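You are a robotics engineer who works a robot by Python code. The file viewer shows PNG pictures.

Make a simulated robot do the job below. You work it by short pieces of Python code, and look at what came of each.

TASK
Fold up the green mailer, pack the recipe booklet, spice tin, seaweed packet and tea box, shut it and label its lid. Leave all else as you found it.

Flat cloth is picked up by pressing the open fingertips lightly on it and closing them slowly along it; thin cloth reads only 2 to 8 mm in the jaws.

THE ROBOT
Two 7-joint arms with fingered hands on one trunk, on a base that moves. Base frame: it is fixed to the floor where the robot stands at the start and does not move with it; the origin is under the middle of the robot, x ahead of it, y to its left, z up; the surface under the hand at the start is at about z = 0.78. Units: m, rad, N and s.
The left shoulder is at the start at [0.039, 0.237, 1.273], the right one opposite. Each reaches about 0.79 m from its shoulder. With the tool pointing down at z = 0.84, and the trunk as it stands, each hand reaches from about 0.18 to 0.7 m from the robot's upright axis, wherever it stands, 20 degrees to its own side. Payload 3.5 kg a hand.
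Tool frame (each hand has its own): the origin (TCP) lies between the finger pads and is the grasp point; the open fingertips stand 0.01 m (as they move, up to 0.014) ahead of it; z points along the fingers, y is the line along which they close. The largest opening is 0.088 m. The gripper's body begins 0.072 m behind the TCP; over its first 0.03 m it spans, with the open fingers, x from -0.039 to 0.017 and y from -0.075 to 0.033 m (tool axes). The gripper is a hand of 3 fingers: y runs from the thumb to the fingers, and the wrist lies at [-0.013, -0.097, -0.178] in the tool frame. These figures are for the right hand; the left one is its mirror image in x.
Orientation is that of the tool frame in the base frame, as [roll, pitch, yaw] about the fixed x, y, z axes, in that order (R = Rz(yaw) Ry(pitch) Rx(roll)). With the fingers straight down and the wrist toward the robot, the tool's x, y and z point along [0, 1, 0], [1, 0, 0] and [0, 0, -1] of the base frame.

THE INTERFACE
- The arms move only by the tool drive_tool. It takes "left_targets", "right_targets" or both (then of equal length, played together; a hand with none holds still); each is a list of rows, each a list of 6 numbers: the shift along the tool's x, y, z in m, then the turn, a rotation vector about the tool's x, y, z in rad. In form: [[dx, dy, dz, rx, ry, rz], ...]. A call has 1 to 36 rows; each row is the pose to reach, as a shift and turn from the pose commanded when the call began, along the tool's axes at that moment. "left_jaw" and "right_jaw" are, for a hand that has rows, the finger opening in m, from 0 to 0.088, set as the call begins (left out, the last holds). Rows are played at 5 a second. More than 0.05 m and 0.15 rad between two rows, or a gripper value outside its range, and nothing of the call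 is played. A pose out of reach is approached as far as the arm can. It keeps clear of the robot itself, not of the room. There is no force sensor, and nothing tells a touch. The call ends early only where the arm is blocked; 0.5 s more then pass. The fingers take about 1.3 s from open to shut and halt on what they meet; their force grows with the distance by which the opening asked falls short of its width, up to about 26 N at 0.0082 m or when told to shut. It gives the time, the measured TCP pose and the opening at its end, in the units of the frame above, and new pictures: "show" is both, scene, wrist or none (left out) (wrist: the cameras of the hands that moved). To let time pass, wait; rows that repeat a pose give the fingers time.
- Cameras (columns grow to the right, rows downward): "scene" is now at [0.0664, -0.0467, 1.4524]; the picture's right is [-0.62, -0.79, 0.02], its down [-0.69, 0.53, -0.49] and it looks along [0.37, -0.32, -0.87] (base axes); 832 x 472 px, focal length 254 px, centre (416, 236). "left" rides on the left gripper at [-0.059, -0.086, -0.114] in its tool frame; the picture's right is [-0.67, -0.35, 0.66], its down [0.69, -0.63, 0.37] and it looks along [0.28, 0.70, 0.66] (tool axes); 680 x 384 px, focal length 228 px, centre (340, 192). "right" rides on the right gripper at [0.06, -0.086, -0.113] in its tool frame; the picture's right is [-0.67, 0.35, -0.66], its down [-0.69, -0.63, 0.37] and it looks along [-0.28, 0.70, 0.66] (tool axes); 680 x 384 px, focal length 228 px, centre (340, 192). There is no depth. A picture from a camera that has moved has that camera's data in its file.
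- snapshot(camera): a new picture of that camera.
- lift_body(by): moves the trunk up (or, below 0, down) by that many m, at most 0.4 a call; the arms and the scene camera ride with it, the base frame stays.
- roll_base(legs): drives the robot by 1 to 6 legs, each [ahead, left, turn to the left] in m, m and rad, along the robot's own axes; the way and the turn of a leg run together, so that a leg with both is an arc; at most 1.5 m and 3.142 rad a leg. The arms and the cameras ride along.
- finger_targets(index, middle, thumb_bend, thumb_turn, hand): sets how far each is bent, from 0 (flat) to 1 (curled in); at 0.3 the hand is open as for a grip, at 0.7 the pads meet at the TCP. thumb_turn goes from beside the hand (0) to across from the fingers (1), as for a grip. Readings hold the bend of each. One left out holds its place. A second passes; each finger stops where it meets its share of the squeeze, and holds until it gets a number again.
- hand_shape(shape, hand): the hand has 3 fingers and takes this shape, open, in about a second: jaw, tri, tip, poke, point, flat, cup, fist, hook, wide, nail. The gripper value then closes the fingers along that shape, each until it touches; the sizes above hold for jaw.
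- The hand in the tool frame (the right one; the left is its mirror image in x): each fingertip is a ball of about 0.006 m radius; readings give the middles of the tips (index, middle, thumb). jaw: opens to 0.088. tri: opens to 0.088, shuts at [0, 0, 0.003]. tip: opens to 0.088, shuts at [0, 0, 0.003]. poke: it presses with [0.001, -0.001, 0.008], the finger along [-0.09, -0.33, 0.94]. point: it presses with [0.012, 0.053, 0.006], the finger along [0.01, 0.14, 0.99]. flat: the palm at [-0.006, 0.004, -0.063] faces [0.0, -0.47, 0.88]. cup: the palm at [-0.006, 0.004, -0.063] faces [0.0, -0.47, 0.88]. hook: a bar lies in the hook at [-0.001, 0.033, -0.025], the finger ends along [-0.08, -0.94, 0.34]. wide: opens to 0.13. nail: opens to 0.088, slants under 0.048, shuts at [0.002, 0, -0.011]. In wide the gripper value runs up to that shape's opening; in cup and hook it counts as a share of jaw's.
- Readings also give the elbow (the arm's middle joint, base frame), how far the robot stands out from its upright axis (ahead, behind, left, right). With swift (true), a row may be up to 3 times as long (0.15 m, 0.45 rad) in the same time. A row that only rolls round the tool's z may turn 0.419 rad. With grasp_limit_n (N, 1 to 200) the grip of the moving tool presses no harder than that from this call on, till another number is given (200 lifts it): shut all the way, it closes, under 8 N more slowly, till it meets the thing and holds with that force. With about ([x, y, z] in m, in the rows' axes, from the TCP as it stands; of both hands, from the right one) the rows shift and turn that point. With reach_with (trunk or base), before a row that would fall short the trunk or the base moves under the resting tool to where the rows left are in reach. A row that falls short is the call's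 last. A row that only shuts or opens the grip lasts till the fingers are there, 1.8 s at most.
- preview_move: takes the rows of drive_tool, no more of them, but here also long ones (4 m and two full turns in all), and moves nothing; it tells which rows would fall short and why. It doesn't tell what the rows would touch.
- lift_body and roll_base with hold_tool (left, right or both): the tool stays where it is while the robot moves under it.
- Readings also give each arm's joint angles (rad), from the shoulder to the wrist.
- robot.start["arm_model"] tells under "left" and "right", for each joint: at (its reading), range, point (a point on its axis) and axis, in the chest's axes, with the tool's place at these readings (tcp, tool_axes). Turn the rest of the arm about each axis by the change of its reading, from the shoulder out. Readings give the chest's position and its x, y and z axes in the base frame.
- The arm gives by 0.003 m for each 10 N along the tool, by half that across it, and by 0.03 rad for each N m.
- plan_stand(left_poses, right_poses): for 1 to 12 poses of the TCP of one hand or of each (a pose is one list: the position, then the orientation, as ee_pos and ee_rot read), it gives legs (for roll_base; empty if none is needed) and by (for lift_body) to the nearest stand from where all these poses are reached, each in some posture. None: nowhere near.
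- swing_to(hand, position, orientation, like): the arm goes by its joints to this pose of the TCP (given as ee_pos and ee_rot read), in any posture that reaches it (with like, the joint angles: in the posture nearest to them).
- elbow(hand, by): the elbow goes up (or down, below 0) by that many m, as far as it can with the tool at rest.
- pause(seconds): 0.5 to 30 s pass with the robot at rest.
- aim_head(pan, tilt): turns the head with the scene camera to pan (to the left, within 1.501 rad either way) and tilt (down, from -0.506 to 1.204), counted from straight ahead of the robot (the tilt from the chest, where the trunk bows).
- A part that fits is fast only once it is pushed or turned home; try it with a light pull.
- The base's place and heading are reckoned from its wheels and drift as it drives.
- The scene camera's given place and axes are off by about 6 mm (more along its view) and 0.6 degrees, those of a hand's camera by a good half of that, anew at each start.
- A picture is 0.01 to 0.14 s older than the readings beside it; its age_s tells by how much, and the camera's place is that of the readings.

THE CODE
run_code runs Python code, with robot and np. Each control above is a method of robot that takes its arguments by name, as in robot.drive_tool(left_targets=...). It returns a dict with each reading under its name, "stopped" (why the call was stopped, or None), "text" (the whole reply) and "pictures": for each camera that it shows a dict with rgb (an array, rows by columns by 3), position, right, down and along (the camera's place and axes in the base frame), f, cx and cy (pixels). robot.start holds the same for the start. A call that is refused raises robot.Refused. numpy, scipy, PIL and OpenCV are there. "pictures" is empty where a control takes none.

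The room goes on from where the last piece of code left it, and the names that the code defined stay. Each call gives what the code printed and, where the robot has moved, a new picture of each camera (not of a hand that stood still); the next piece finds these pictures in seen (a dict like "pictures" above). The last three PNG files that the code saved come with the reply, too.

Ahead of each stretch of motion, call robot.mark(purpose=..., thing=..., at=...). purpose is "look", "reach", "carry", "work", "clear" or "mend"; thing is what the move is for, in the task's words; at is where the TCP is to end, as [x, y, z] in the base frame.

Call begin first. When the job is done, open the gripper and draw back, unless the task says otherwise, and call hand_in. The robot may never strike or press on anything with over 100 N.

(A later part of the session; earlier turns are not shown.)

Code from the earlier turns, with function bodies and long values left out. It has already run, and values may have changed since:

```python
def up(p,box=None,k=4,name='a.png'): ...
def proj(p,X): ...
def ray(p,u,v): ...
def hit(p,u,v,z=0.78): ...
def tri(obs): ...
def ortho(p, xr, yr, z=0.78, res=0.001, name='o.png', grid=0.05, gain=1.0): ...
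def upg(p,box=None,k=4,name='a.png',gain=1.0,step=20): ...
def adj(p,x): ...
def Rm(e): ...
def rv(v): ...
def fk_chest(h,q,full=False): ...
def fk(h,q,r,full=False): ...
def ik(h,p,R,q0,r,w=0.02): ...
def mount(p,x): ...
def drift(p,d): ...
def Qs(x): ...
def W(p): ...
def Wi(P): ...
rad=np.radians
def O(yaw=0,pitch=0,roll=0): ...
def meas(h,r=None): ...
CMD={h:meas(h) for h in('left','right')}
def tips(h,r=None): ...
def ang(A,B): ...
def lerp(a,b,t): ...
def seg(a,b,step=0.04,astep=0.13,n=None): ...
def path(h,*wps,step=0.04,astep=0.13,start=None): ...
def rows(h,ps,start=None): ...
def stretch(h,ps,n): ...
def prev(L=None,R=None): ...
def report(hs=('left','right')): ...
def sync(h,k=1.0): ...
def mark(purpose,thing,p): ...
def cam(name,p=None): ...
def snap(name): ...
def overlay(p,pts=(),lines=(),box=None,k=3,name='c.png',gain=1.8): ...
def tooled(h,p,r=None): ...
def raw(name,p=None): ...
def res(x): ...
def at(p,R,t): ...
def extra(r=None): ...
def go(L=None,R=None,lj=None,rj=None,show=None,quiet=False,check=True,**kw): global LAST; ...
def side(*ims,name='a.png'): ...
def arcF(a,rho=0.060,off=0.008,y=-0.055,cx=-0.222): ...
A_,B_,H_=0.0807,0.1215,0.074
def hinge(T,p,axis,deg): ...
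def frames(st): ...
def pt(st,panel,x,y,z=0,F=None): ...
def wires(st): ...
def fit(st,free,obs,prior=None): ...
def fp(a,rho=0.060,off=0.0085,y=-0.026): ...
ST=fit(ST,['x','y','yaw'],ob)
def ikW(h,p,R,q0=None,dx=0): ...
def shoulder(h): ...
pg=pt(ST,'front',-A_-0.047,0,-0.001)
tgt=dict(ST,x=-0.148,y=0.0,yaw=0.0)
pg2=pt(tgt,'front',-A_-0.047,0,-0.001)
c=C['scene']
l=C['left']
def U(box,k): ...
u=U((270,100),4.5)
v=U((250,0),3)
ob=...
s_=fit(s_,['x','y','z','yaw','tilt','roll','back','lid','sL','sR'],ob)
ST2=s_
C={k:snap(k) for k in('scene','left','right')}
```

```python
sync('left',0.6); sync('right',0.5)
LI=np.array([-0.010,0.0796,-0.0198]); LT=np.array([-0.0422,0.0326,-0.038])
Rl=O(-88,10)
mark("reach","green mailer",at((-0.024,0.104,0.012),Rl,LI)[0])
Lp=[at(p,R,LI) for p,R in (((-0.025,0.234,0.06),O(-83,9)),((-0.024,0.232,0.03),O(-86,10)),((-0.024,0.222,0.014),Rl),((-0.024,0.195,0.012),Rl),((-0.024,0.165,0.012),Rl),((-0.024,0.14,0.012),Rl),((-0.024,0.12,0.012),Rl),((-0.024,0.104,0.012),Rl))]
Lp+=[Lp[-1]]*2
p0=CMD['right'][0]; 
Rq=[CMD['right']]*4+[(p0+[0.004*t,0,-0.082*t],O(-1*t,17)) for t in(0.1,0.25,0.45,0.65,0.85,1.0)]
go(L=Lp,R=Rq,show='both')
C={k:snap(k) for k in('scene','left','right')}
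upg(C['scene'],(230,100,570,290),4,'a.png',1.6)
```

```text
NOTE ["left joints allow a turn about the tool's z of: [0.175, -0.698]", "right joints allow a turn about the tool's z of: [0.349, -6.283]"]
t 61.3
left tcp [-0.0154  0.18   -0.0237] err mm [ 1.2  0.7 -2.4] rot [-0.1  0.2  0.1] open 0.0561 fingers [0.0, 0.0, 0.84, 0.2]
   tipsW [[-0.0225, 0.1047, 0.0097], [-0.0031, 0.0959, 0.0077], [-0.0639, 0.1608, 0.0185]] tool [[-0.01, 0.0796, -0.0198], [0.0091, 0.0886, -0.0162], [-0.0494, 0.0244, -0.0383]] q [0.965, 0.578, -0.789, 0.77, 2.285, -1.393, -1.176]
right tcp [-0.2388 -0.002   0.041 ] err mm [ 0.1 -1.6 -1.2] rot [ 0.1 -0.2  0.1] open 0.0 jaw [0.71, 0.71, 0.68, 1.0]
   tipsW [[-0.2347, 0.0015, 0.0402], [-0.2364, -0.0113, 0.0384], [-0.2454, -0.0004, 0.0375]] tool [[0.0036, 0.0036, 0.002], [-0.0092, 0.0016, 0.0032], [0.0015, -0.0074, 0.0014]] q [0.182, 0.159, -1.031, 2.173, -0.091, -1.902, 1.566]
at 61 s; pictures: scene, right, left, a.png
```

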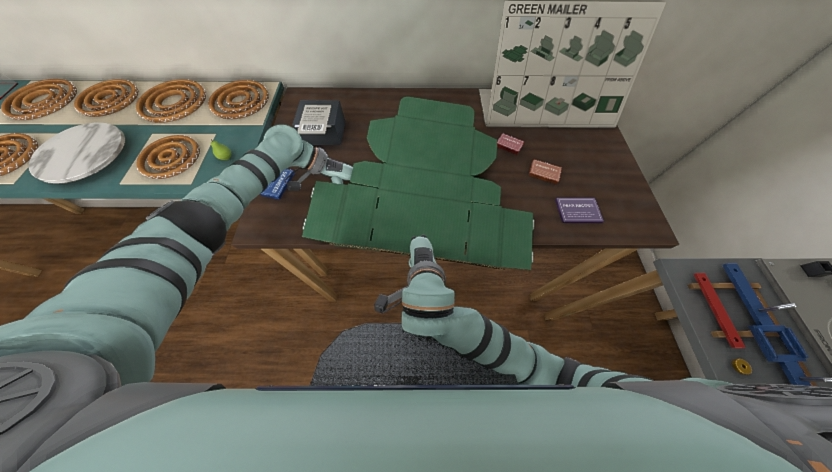

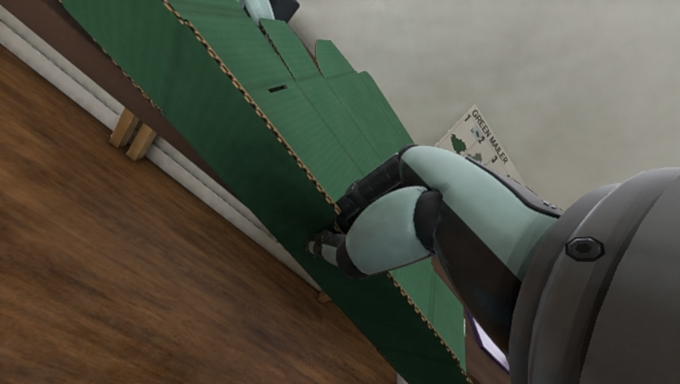

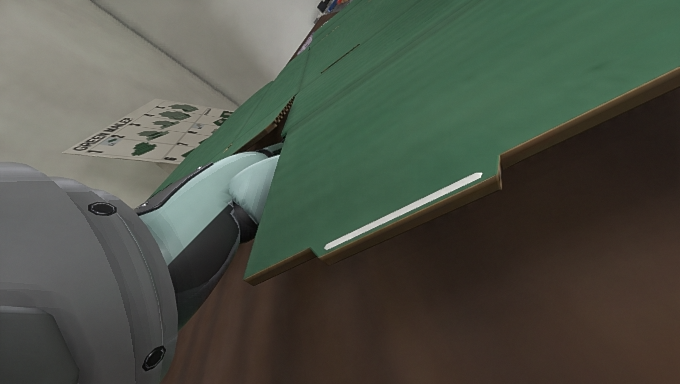

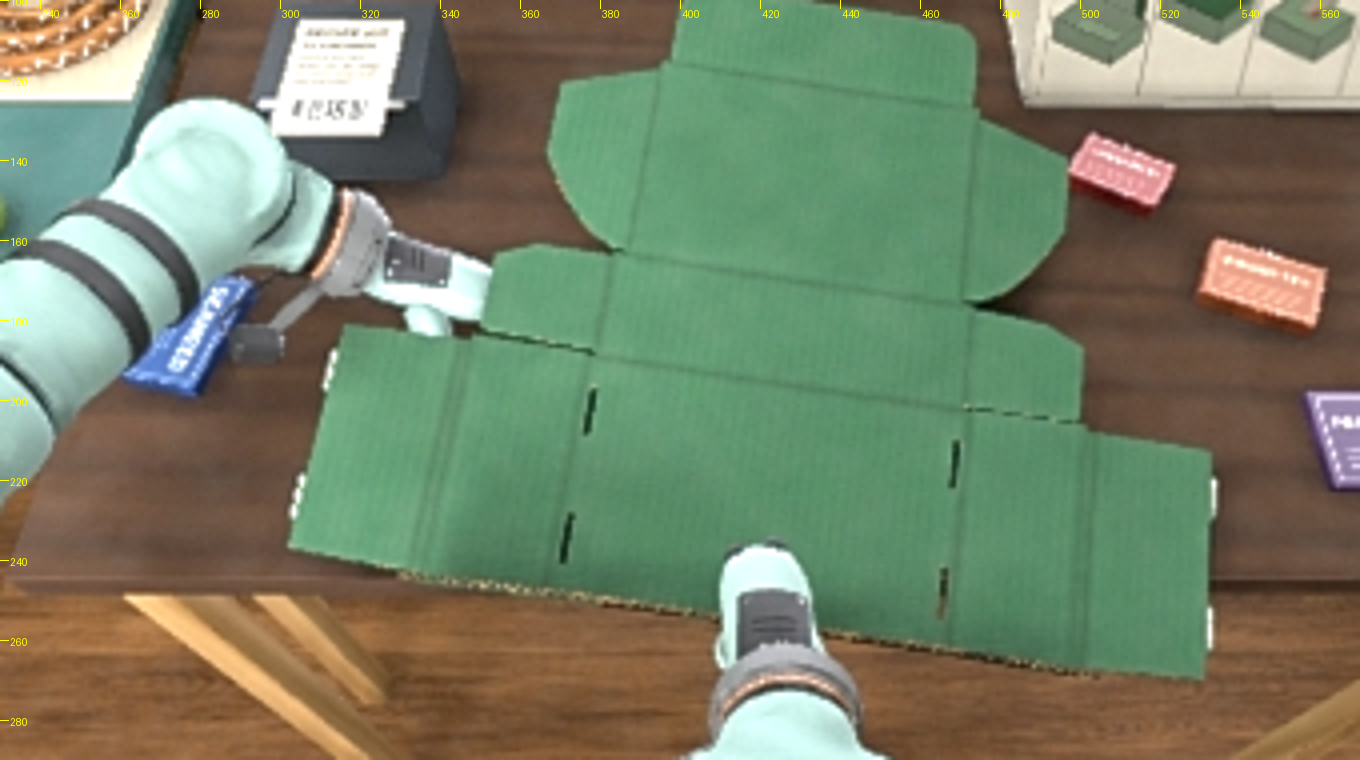

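```python
c=C['scene']; l=C['left']; u=U((230,100),4)
ob=[(c,u(980,108),'lid',.308,-.1125),(c,u(662,62),'lid',.308,.1125),(c,u(1068,158),'dR',.278,-.178),(c,u(561,82),'dL',.278,.178),
(c,u(1083,348),'eBR',.136,-.196),(c,u(495,254),'eBL',.136,.196),(c,u(1211,452),'iR',.073,-.279),(c,u(1205,680),'iR',-.073,-.279),(c,u(344,325),'iL',.073,.279),(c,u(288,546),'iL',-.073,.279),
(c,u(590,411),'base',.042,.117),(c,u(955,464),'base',.042,-.117),(c,u(567,538),'base',-.042,.117),(c,u(943,592),'base',-.042,-.117),(c,u(965,406),'base',A_,-B_),(c,u(592,352),'base',A_,B_),
(l,(245,278),'iL',.073,.279),(l,(498,155),'iL',.028,.279),(l,(310,250),'iL',.057,.279)]
s_=fit(dict(ST2,z=0.03,tilt=-10,roll=5,yaw=-6),['x','y','z','yaw','tilt','roll','back','lid','sL','sR','eBL'],ob)
for k in (('back',A_,B_),('back',A_,-B_),('back',.1547,B_),('eBL',.136,.196),('eBL',.083,.196),('lid',.308,0),('tuck',.377,0),('iL',.073,.279),('iR',-.073,-.279),('base',-A_,0),('base',0,0)): print(k,pt(s_,*k))
print(l['position'])
T=frames(s_)['back']; print([T[0].T@(t-T[1]) for t in tips('left')])
overlay(c,tips('left'),wires(s_),(230,80,570,290),4,'a.png',1.6)
```

```text
{'x': -0.1497, 'y': -0.0087, 'z': 0.0191, 'yaw': -7.9309, 'tilt': -12.348, 'roll': 4.1422, 'back': -2.5916, 'lid': 2.6572, 'sL': 1.724, 'sR': 1.4779, 'eBL': 6.7074} res [ 0.1  0.2  0.2 -0.4  0.4  0.4  0.3  0.2  0.5  0.3 -0.2  0.   0.   0.3  0.2 -0.1 -0.   0.  -0.3  0.3  0.1 -0.1  0.3  0.1 -0.1  0.1  0.4  0.2  0.8  0.7  0.5
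  0.4 -1.9  3.4 -0.7  0.2  2.5 -3.1]
('back', 0.0807, 0.1215) [-0.0568  0.1007  0.0449]
('back', 0.0807, -0.1215) [-0.0865 -0.1399  0.0278]
('back', 0.1547, 0.1215) [0.0155 0.0909 0.0575]
('eBL', 0.136, 0.196) [0.0047 0.1662 0.0683]
('eBL', 0.083, 0.196) [-0.047   0.1732  0.0593]
('lid', 0.308, 0) [ 0.1489 -0.0501  0.0819]
('tuck', 0.377, 0) [ 0.2157 -0.0594  0.0967]
('iL', 0.073, 0.279) [-0.046   0.2574  0.059 ]
('iR', -0.073, -0.279) [-0.2553 -0.2752 -0.0123]
('base', -0.0807, 0) [-0.2278  0.0022  0.0018]
('base', 0, 0) [-0.1497 -0.0087  0.0191]
[-0.0821  0.2846  0.0761]
[array([ 0.1076,  0.1272, -0.0409]), array([ 0.1274,  0.1207, -0.0459]), array([ 0.0612,  0.1783, -0.0276])]
at 61 s; pictures: a.png
```

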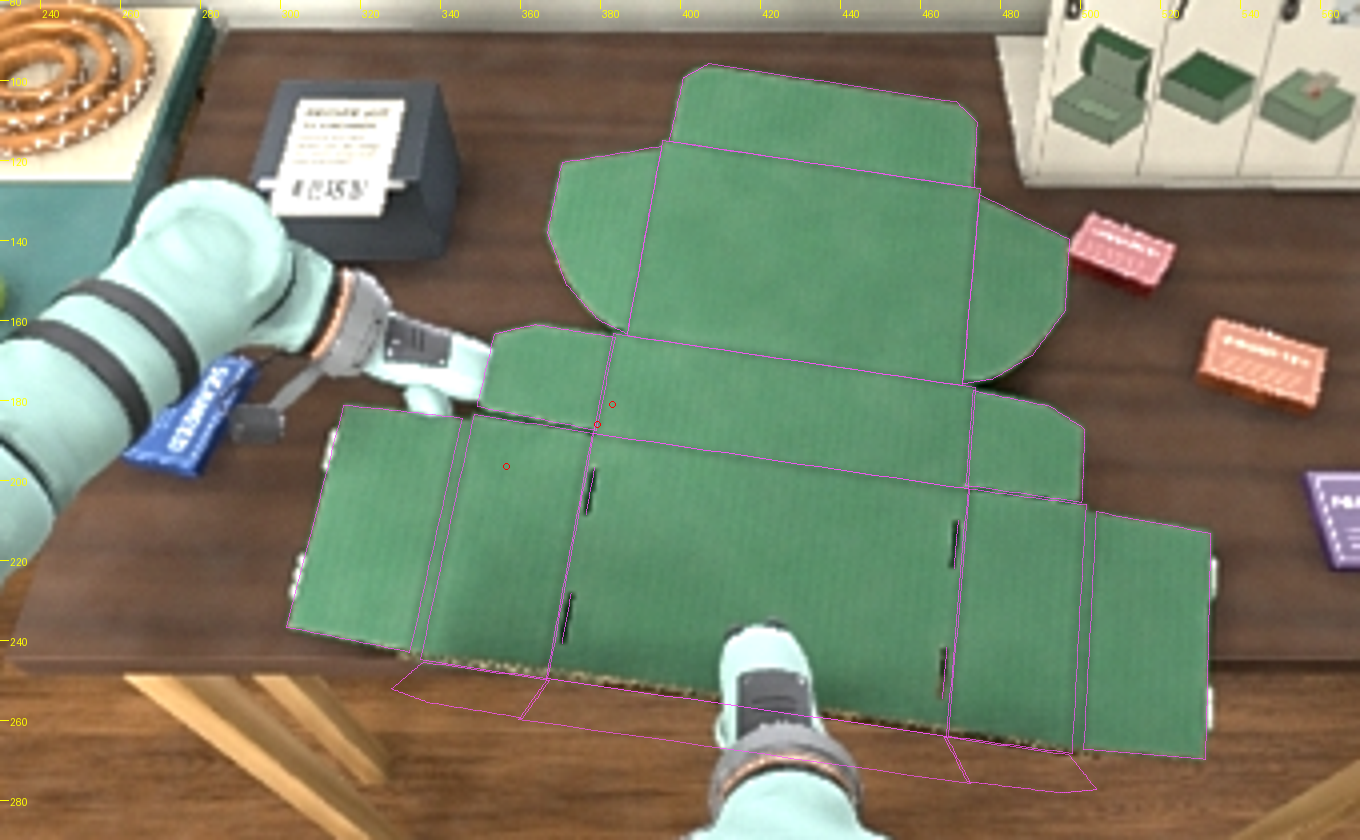

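```python
mark("mend","green mailer",CMD['right'][0]+[-0.011,-0.01,0.003])
p0=CMD['right'][0]
go(L=path('left',at((-0.013,0.100,0.013),Rl,LI),step=0.003),R=path('right',(p0+[-0.011,-0.01,0.003],O(11,17)),astep=0.04),show='both')
C={k:snap(k) for k in('scene','left','right')}
overlay(C['scene'],tips('left'),wires(dict(s_,x=-0.16,y=-0.012,yaw=-1,front=85)),(230,80,570,290),4,'a.png',1.6)
```

```text
NOTE ["left joints allow a turn about the tool's z of: [0.175, -0.873]", "right joints allow a turn about the tool's z of: [0.698, -6.283]"]
t 63.0
left tcp [-0.0049  0.1767 -0.0219] err mm [ 0.7  1.5 -1.6] rot [0.  0.2 0.1] open 0.0482 fingers [0.0, 0.0, 0.95, 0.25]
   tipsW [[-0.0121, 0.1014, 0.0114], [0.0074, 0.0926, 0.0093], [-0.0418, 0.1564, 0.0186]] tool [[-0.01, 0.0796, -0.0198], [0.0091, 0.0886, -0.0162], [-0.0377, 0.0257, -0.0365]] q [1.009, 0.536, -0.78, 0.67, 2.293, -1.421, -1.204]
right tcp [-0.2497 -0.0109  0.0455] err mm [ 0.1 -0.5  0.3] rot [ 0.   0.2 -0.1] open 0.0 jaw [0.71, 0.72, 0.68, 1.0]
   tipsW [[-0.2468, -0.0059, 0.0447], [-0.2476, -0.02, 0.0429], [-0.2558, -0.0098, 0.0417]] tool [[0.0044, 0.0034, 0.0019], [-0.0093, -0.0004, 0.0026], [0.0023, -0.0066, 0.002]] q [0.223, 0.332, -1.051, 2.295, 0.04, -1.792, 1.463]
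at 63 s; pictures: scene, right, left, a.png
```

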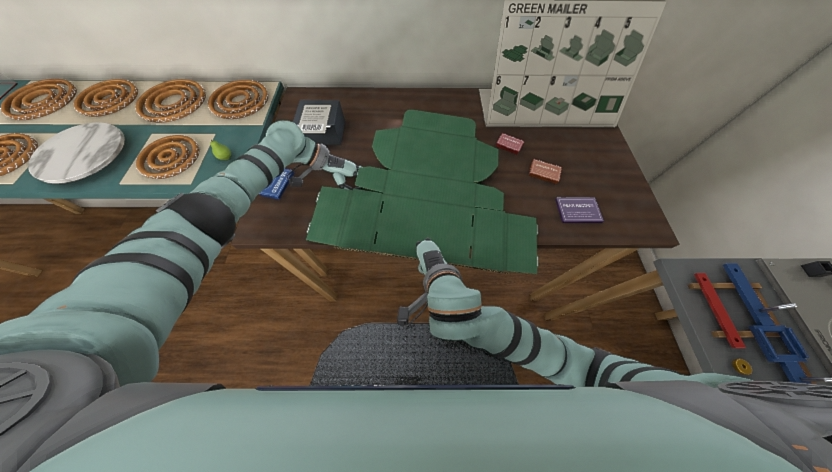

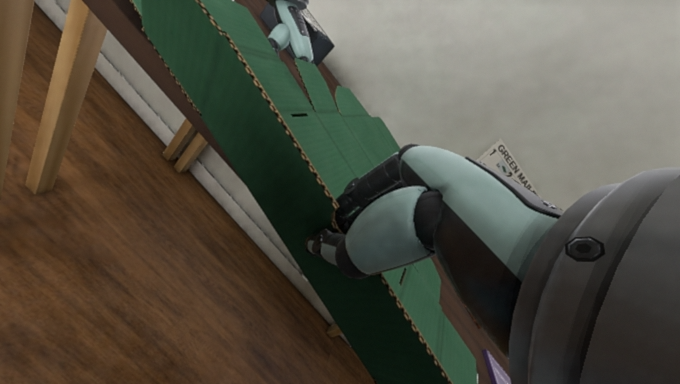

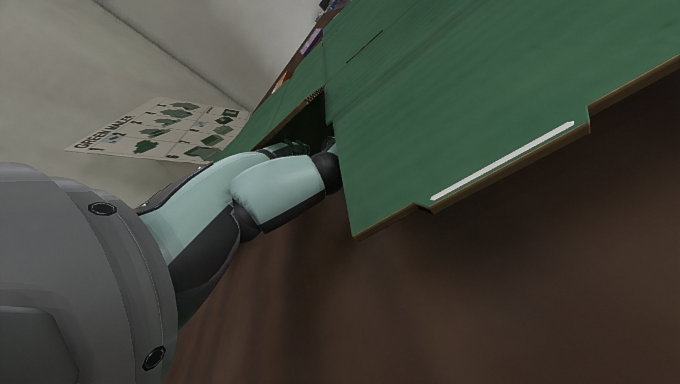

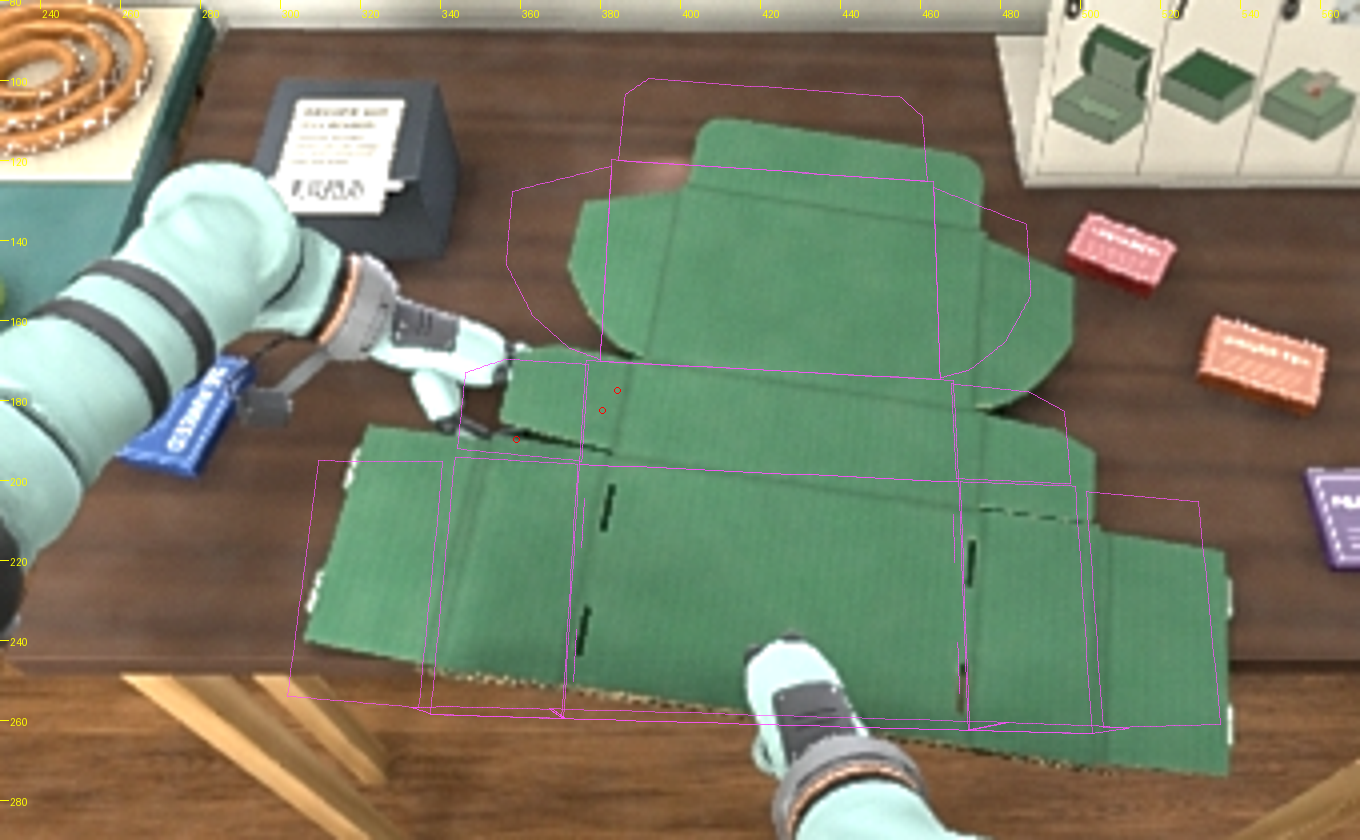

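```python
c=C['scene']; u=U((230,80),4)
ob=[(c,u(987,231),'lid',.308,-.1125),(c,u(684,184),'lid',.308,.1125),(c,u(1073,278),'dR',.278,-.178),(c,u(582,202),'dL',.278,.178),
(c,u(1095,453),'eBR',.136,-.196),(c,u(1223,551),'iR',.073,-.279),(c,u(1228,775),'iR',-.073,-.279),(c,u(368,425),'iL',.073,.279),(c,u(305,641),'iL',-.073,.279),
(c,u(607,507),'base',.042,.117),(c,u(971,562),'base',.042,-.117),(c,u(584,630),'base',-.042,.117),(c,u(962,687),'base',-.042,-.117),(C['left'],(352,234),'iL',.073,.279),(C['left'],(588,107),'iL',.028,.279)]
s_=fit(s_,['x','y','z','yaw','tilt','roll','back','lid'],ob)
T=frames(s_)['back']; print([T[0].T@(t-T[1]) for t in tips('left')])
flat=dict(s_,z=-0.001,tilt=0,roll=0)
ph=pt(flat,'base',0.008,0.0); ph[2]=0
Rh=O(66,1)
mark("reach","green mailer",ph)
go(R=[CMD['right']],rj=0.05,quiet=True)
p0=CMD['right'][0]
go(R=path('right',(p0+[-0.012,0,0.055],O(14,14),0.03),(ph+[-0.035,0,0.10],O(45,6)),(ph+[0,0,0.05],Rh),(ph+[0,0,0.025],Rh),(ph+[0,0,0.004],Rh,0.007),(ph+[0,0,-0.001],Rh,0.003)),rj=0.088,show='both')
C={k:snap(k) for k in('scene','left','right')}
overlay(C['scene'],tips('left'),wires(dict(flat,back=20,front=73,eBL=20)),(230,80,570,290),4,'a.png',1.6)
```

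```text
{'x': -0.1579, 'y': -0.0182, 'z': 0.0136, 'yaw': -8.0514, 'tilt': -8.7557, 'roll': 3.3682, 'back': -5.9803, 'lid': 4.3295} res [-0.4 -0.4 -1.2  0.1  0.1 -0.4  0.1  0.5 -0.1 -0.1  0.5  0.  -0.4  0.2 -0.9 -0.2 -0.6 -0.3 -0.2  0.2 -0.2 -0.2 -0.6  0.7 -0.3  0.3  0.2 -0.1 -0.2 -0. ]
[array([ 0.1287,  0.1374, -0.0249]), array([ 0.149 ,  0.1311, -0.0276]), array([ 0.0923,  0.1883, -0.0188])]
NOTE ["right joints allow a turn about the tool's z of: [0.698, -6.283]"]
NOTE ["right joints allow a turn about the tool's z of: [1.396, -4.189]"]
t 68.4
right tcp [-0.1494 -0.018   0.0065] err mm [0.5 1.3 7.5] rot [ 0.7 -0.6 -0.1] open 0.0856 jaw [0.3, 0.3, 0.27, 0.97]
   tipsW [[-0.133, 0.0293, 0.0062], [-0.1206, 0.0241, 0.0062], [-0.1707, -0.0654, 0.0037]] tool [[0.0044, 0.0499, 0.0019], [-0.0091, 0.0502, 0.002], [0.0, -0.052, 0.0011]] q [0.572, 0.461, -0.684, 1.812, 1.192, -1.356, 0.136]
at 68 s; pictures: scene, right, a.png
```

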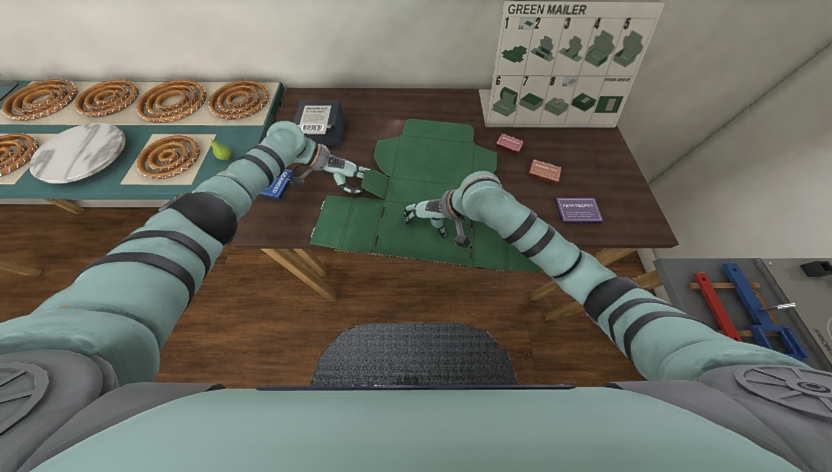

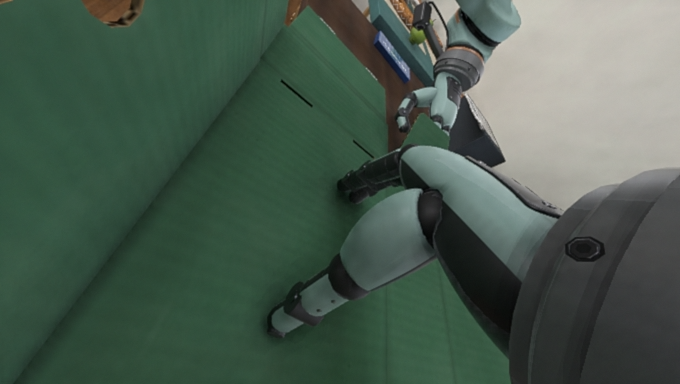

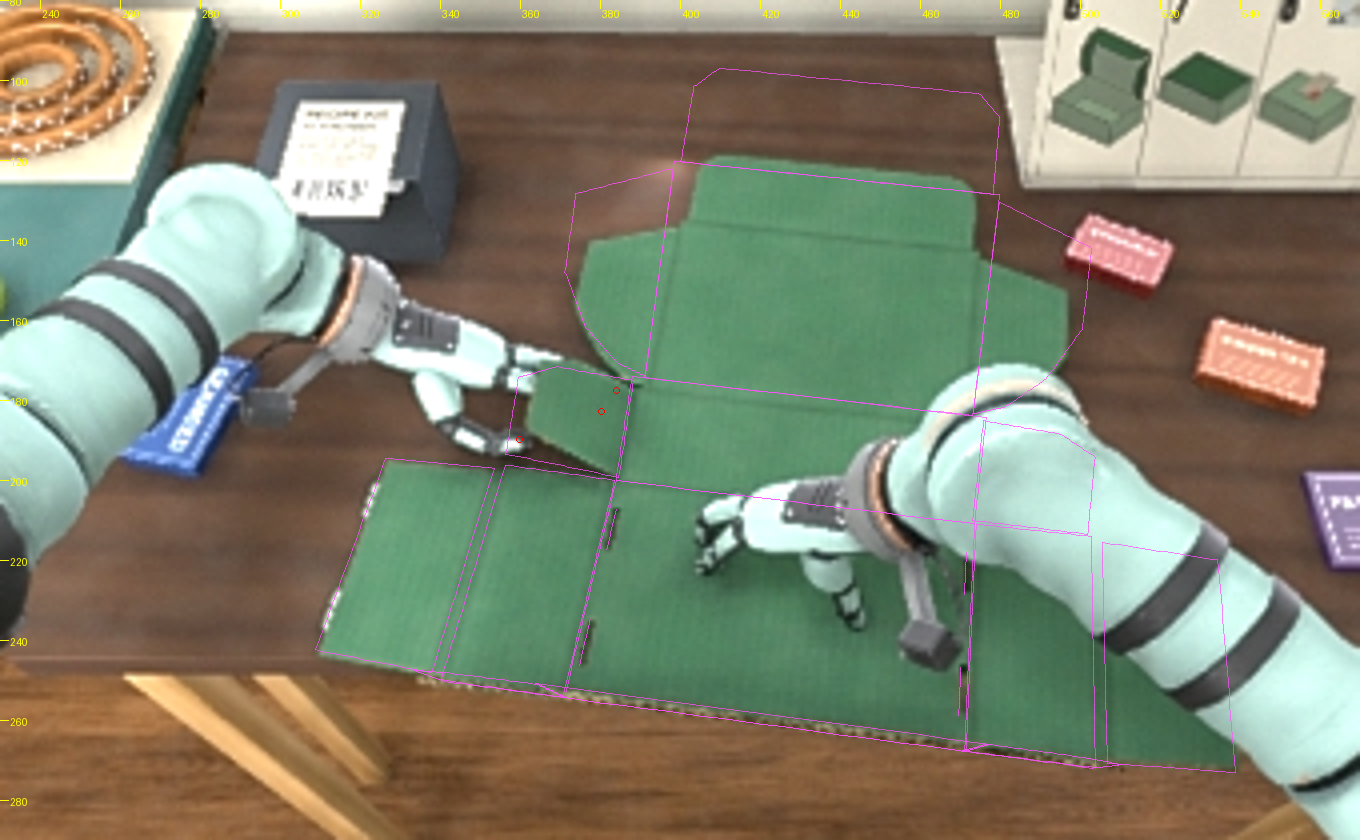

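```python
ST=dict(flat,back=8,lid=0,front=73,eBL=30)
def bp(a,x=0.137,y=0.102,off=0.009,st=None): return pt(dict(st or ST,back=a),'back',x,y,-off)
Lp=[at(bp(a,y=y),O(yw,10),LI) for a,y,yw in((23,0.125,-88),(25,0.113,-88),(28,0.102,-88))]
Lp+=[at(bp(a),O(-88-14*max(0,(a-35)/62),10-4*(a-28)/69),LI) for a in(38,50,62,74,86,97)]
mark("work","green mailer",Lp[-1][0])
print([np.round(p+R@LI,3).tolist() for p,R in Lp])
go(L=Lp,show='both'); report(['right'])
C={k:snap(k) for k in('scene','left','right')}
overlay(C['scene'],tips('left'),wires(dict(ST,back=97,eBL=30)),(230,60,570,290),4,'a.png',1.6)
```

```text
[[-0.006, 0.087, 0.013], [-0.008, 0.075, 0.015], [-0.01, 0.064, 0.017], [-0.014, 0.065, 0.027], [-0.021, 0.065, 0.036], [-0.03, 0.067, 0.044], [-0.04, 0.068, 0.051], [-0.051, 0.07, 0.055], [-0.062, 0.071, 0.056]]
NOTE ["left joints allow a turn about the tool's z of: [0.524, -3.665]"]
t 71.4
left tcp [-0.0367  0.1454  0.0278] err mm [-0.8  0.9 -0.2] rot [ 0.3 -0.2  0. ] open 0.0468 fingers [0.01, 0.01, 0.95, 0.25]
   tipsW [[-0.0616, 0.072, 0.0532], [-0.0456, 0.0603, 0.0495], [-0.0786, 0.13, 0.0668]] tool [[-0.0091, 0.0791, -0.0177], [0.0089, 0.0868, -0.0131], [-0.0377, 0.0275, -0.0366]] q [1.042, 0.604, -0.841, 0.962, 2.279, -1.566, -1.03]
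right tcp [-0.1507 -0.0172  0.006 ] err mm [-0.7  2.1  7. ] rot [ 0.4 -0.2  0. ] open 0.0863 jaw [0.31, 0.27, 0.25, 0.98]
   tipsW [[-0.1357, 0.0295, 0.0048], [-0.1191, 0.0295, 0.0052], [-0.1713, -0.065, 0.0037]] tool [[0.0053, 0.0487, 0.0024], [-0.0099, 0.0554, 0.0022], [-0.0005, -0.0521, 0.001]] q [0.576, 0.457, -0.689, 1.806, 1.196, -1.365, 0.141]
at 71 s; pictures: scene, left, a.png
```

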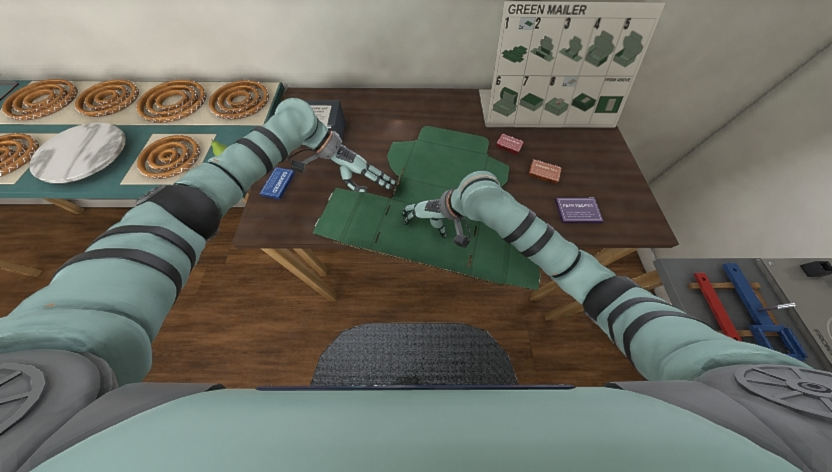

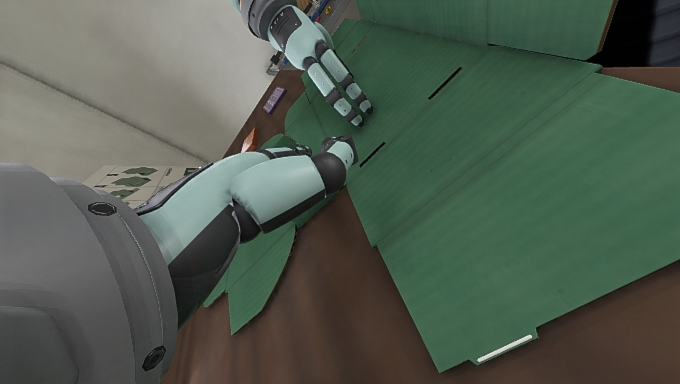

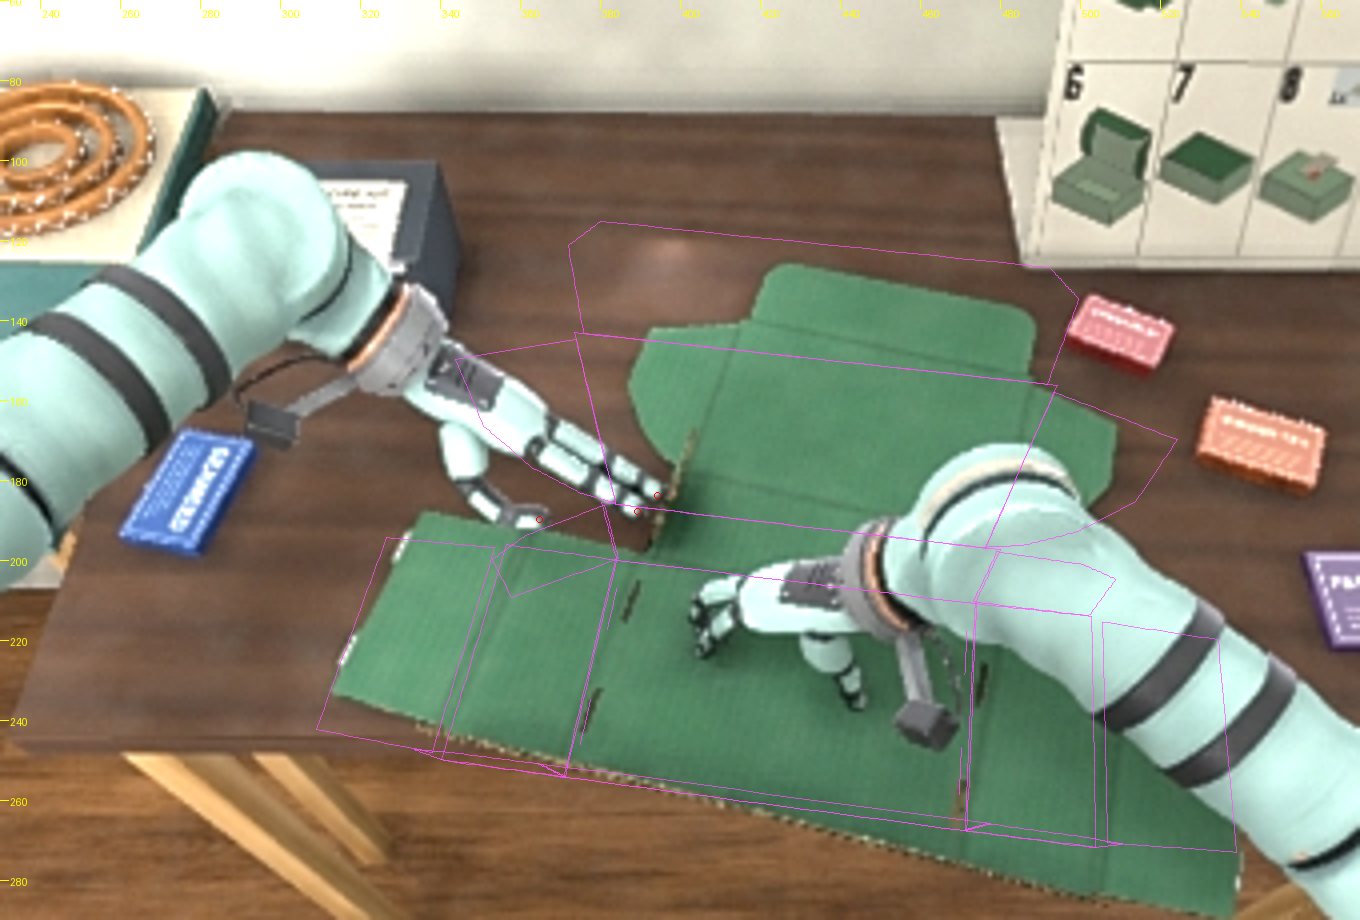

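```python
c=C['scene']; l=C['left']; u=U((230,60),4)
ob=[(c,u(1033,374),'lid',.308,-.1125),(c,u(750,319),'lid',.308,.1125),(c,u(1117,424),'dR',.278,-.178),(c,u(650,329),'dL',.278,.178),
(c,u(422,512),'iL',.073,.279),(c,u(332,692),'iL',-.073,.279),
(c,u(630,601),'base',.042,.117),(c,u(982,684),'base',.042,-.117),(c,u(592,710),'base',-.042,.117),(c,u(652,549),'base',A_,B_),(l,(440,373),'iL',.073,.279),(l,(372,154),'base',.042,.117),(l,(445,83),'base',-.042,.117),(l,(232,335),'dL',.278,.178),(l,(374,247),'sL',A_,.198)]
ST=fit(dict(ST,yaw=-14,back=0),['x','y','yaw','back','lid'],ob)
ST['eBL']=80
overlay(c,tips('left'),wires(ST),(290,110,550,300),5,'a.png',1.8)
overlay(C['right'],tips('left'),wires(ST),(250,0,560,260),4,'b.png',2)
T=frames(ST)['base']; print([T[0].T@(t-T[1]) for t in list(tips('left'))+list(tips('right'))])
```

```text
{'x': -0.1672, 'y': -0.0243, 'yaw': -14.9669, 'back': -1.4441, 'lid': 5.1074} res [ 0.1  0.5 -1.8 -0.1  0.   0.3  0.1  0.6  0.2 -0.  -0.3  0.2  0.8  0.8  0.2  0.4  0.1  0.9 -1.9  1.9  0.5 -0.2  1.   1.6  0.5  1.7 -0.4  0.2 -2.5 -1.6]
[array([0.0772, 0.1203, 0.0542]), array([0.0956, 0.1132, 0.0505]), array([0.0458, 0.172 , 0.0678]), array([0.0165, 0.0601, 0.0058]), array([0.0326, 0.0644, 0.0062]), array([ 0.0065, -0.0403,  0.0047])]
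at 71 s; pictures: a.png, b.png
```

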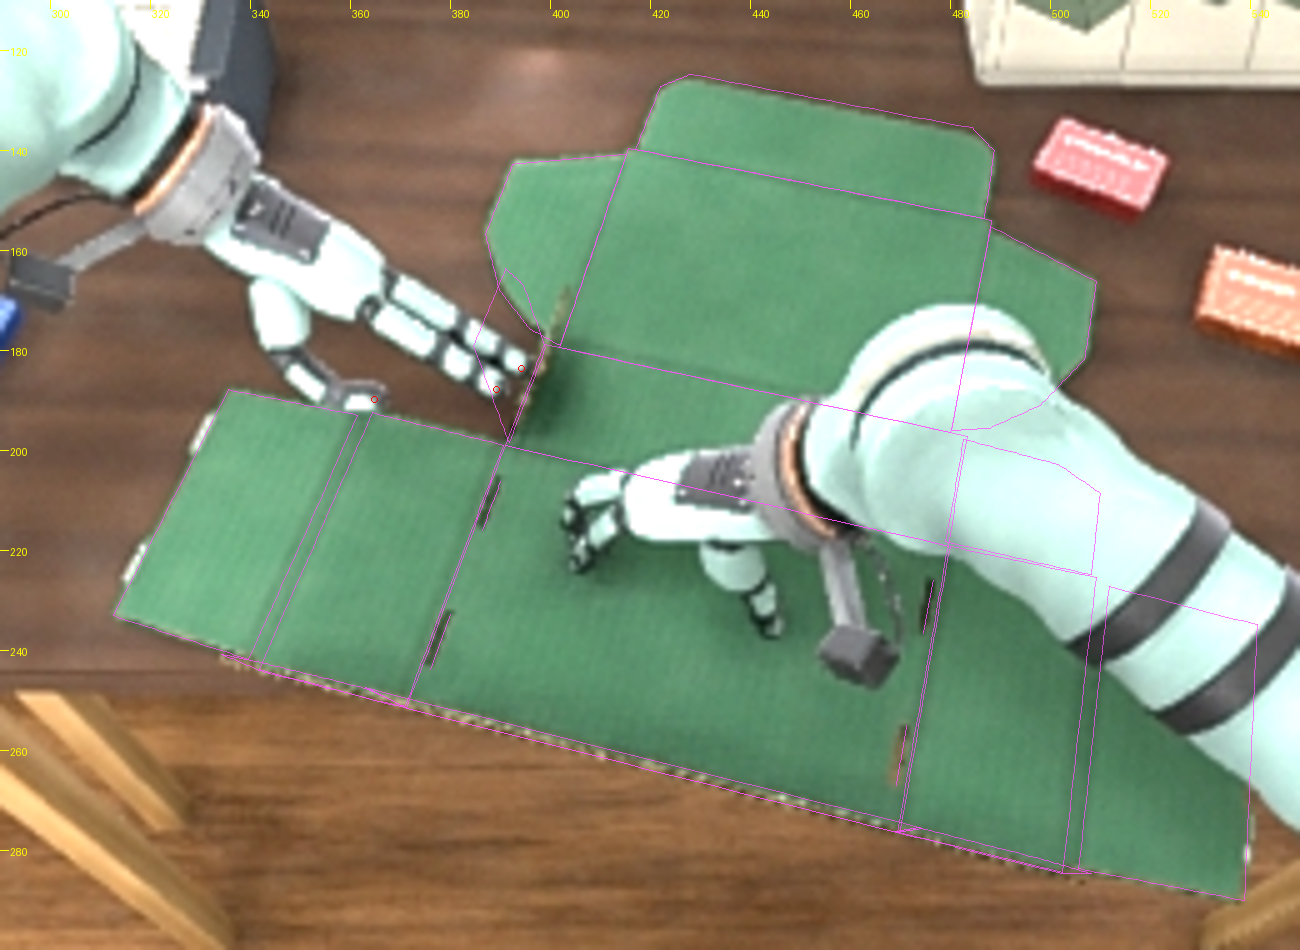

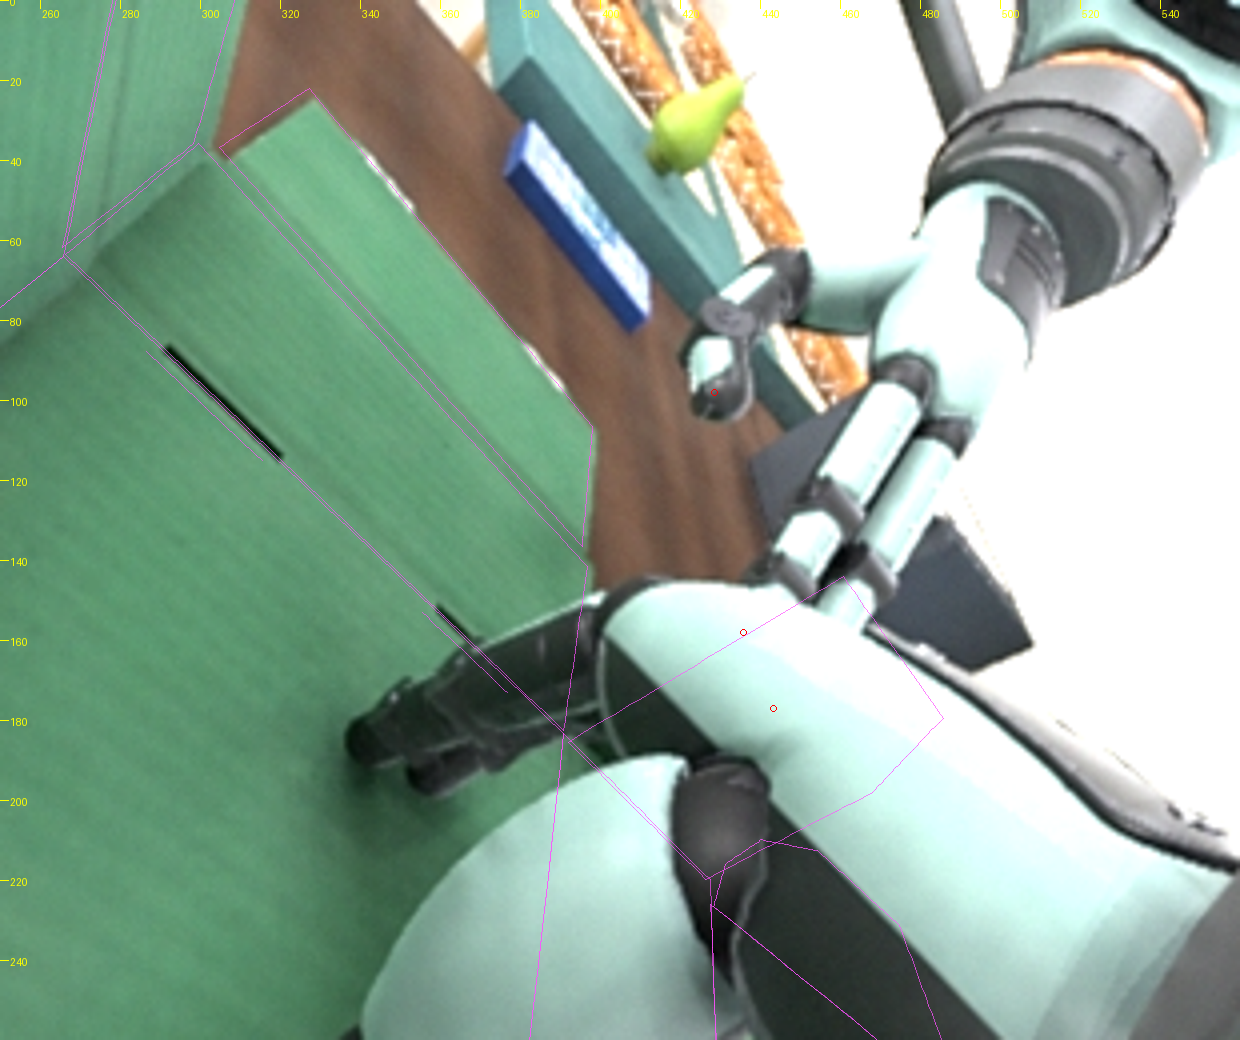

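```python
LF=np.array([0.002,0.0263,0.0028])
piv=np.array([-0.147,-0.012,0]); 
e0=pt(ST,'base',0.0755+0.005,0.24); e0[2]=0.003
def rotp(p,deg,c=piv): return c+rv([0,0,rad(deg)])@(np.asarray(p)-c)
mark("mend","green mailer",rotp(e0,15))
go(L=path('left',((-0.035,0.19,0.05),O(-85,5)),((-0.035,0.2,0.05),O(-70,2))),quiet=True)
LAST=robot.hand_shape(shape='jaw',hand='left')
Lp=path('left',at(rotp(e0,-4)+[0,0,0.025],O(-22,-7),LF))
Lp+=[at(rotp(e0,-3.5)+[0,0,0.008],O(-20,-7),LF),at(rotp(e0,-3),O(-19,-7),LF)]
Lp+=[at(rotp(e0,d),O(-17+d,-7),LF) for d in(0,4,8,12,15.3)]
go(L=Lp,lj=0.04,show='both'); report(['right'])
C={k:snap(k) for k in('scene','left','right')}
pc=rotp([ST['x'],ST['y'],0],15)
s_=dict(ST,x=pc[0],y=pc[1],yaw=0,back=0,lid=0,eBL=50)
overlay(C['scene'],[],wires(s_),(290,110,550,300),5,'a.png',1.8)
overlay(C['left'],[],wires(s_),(200,0,680,384),2.5,'b.png',2)
```

```text
NOTE ["left joints allow a turn about the tool's z of: [1.396, -3.142]"]
NOTE ["left joints allow a turn about the tool's z of: [5.061, -1.047]"]
t 77.4
left tcp [-0.105   0.2069  0.0115] err mm [ 4.9 -3.1  2.5] rot [-0.  -0.8 -0.3] open 0.0422 jaw [0.51, 0.49, 0.51, 1.0]
   tipsW [[-0.0786, 0.2011, 0.0044], [-0.077, 0.2153, 0.0057], [-0.1302, 0.2081, 0.012]] tool [[-0.0049, 0.0272, 0.0042], [0.0094, 0.0282, 0.0028], [0.0003, -0.0251, 0.0022]] q [0.796, 0.976, -1.026, 1.934, 0.972, -1.401, 1.55]
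right tcp [-0.1511 -0.0176  0.0062] err mm [-1.1  1.7  7.2] rot [ 0.7 -0.3  0.7] open 0.078 jaw [0.31, 0.31, 0.38, 0.98]
   tipsW [[-0.1367, 0.0292, 0.0053], [-0.1278, 0.0249, 0.005], [-0.1697, -0.0627, 0.0038]] tool [[0.0053, 0.0487, 0.0024], [-0.0046, 0.0482, 0.0027], [-0.0008, -0.0488, 0.0009]] q [0.578, 0.461, -0.688, 1.808, 1.211, -1.361, 0.124]
at 78 s; pictures: scene, right, left, a.png, b.png
```

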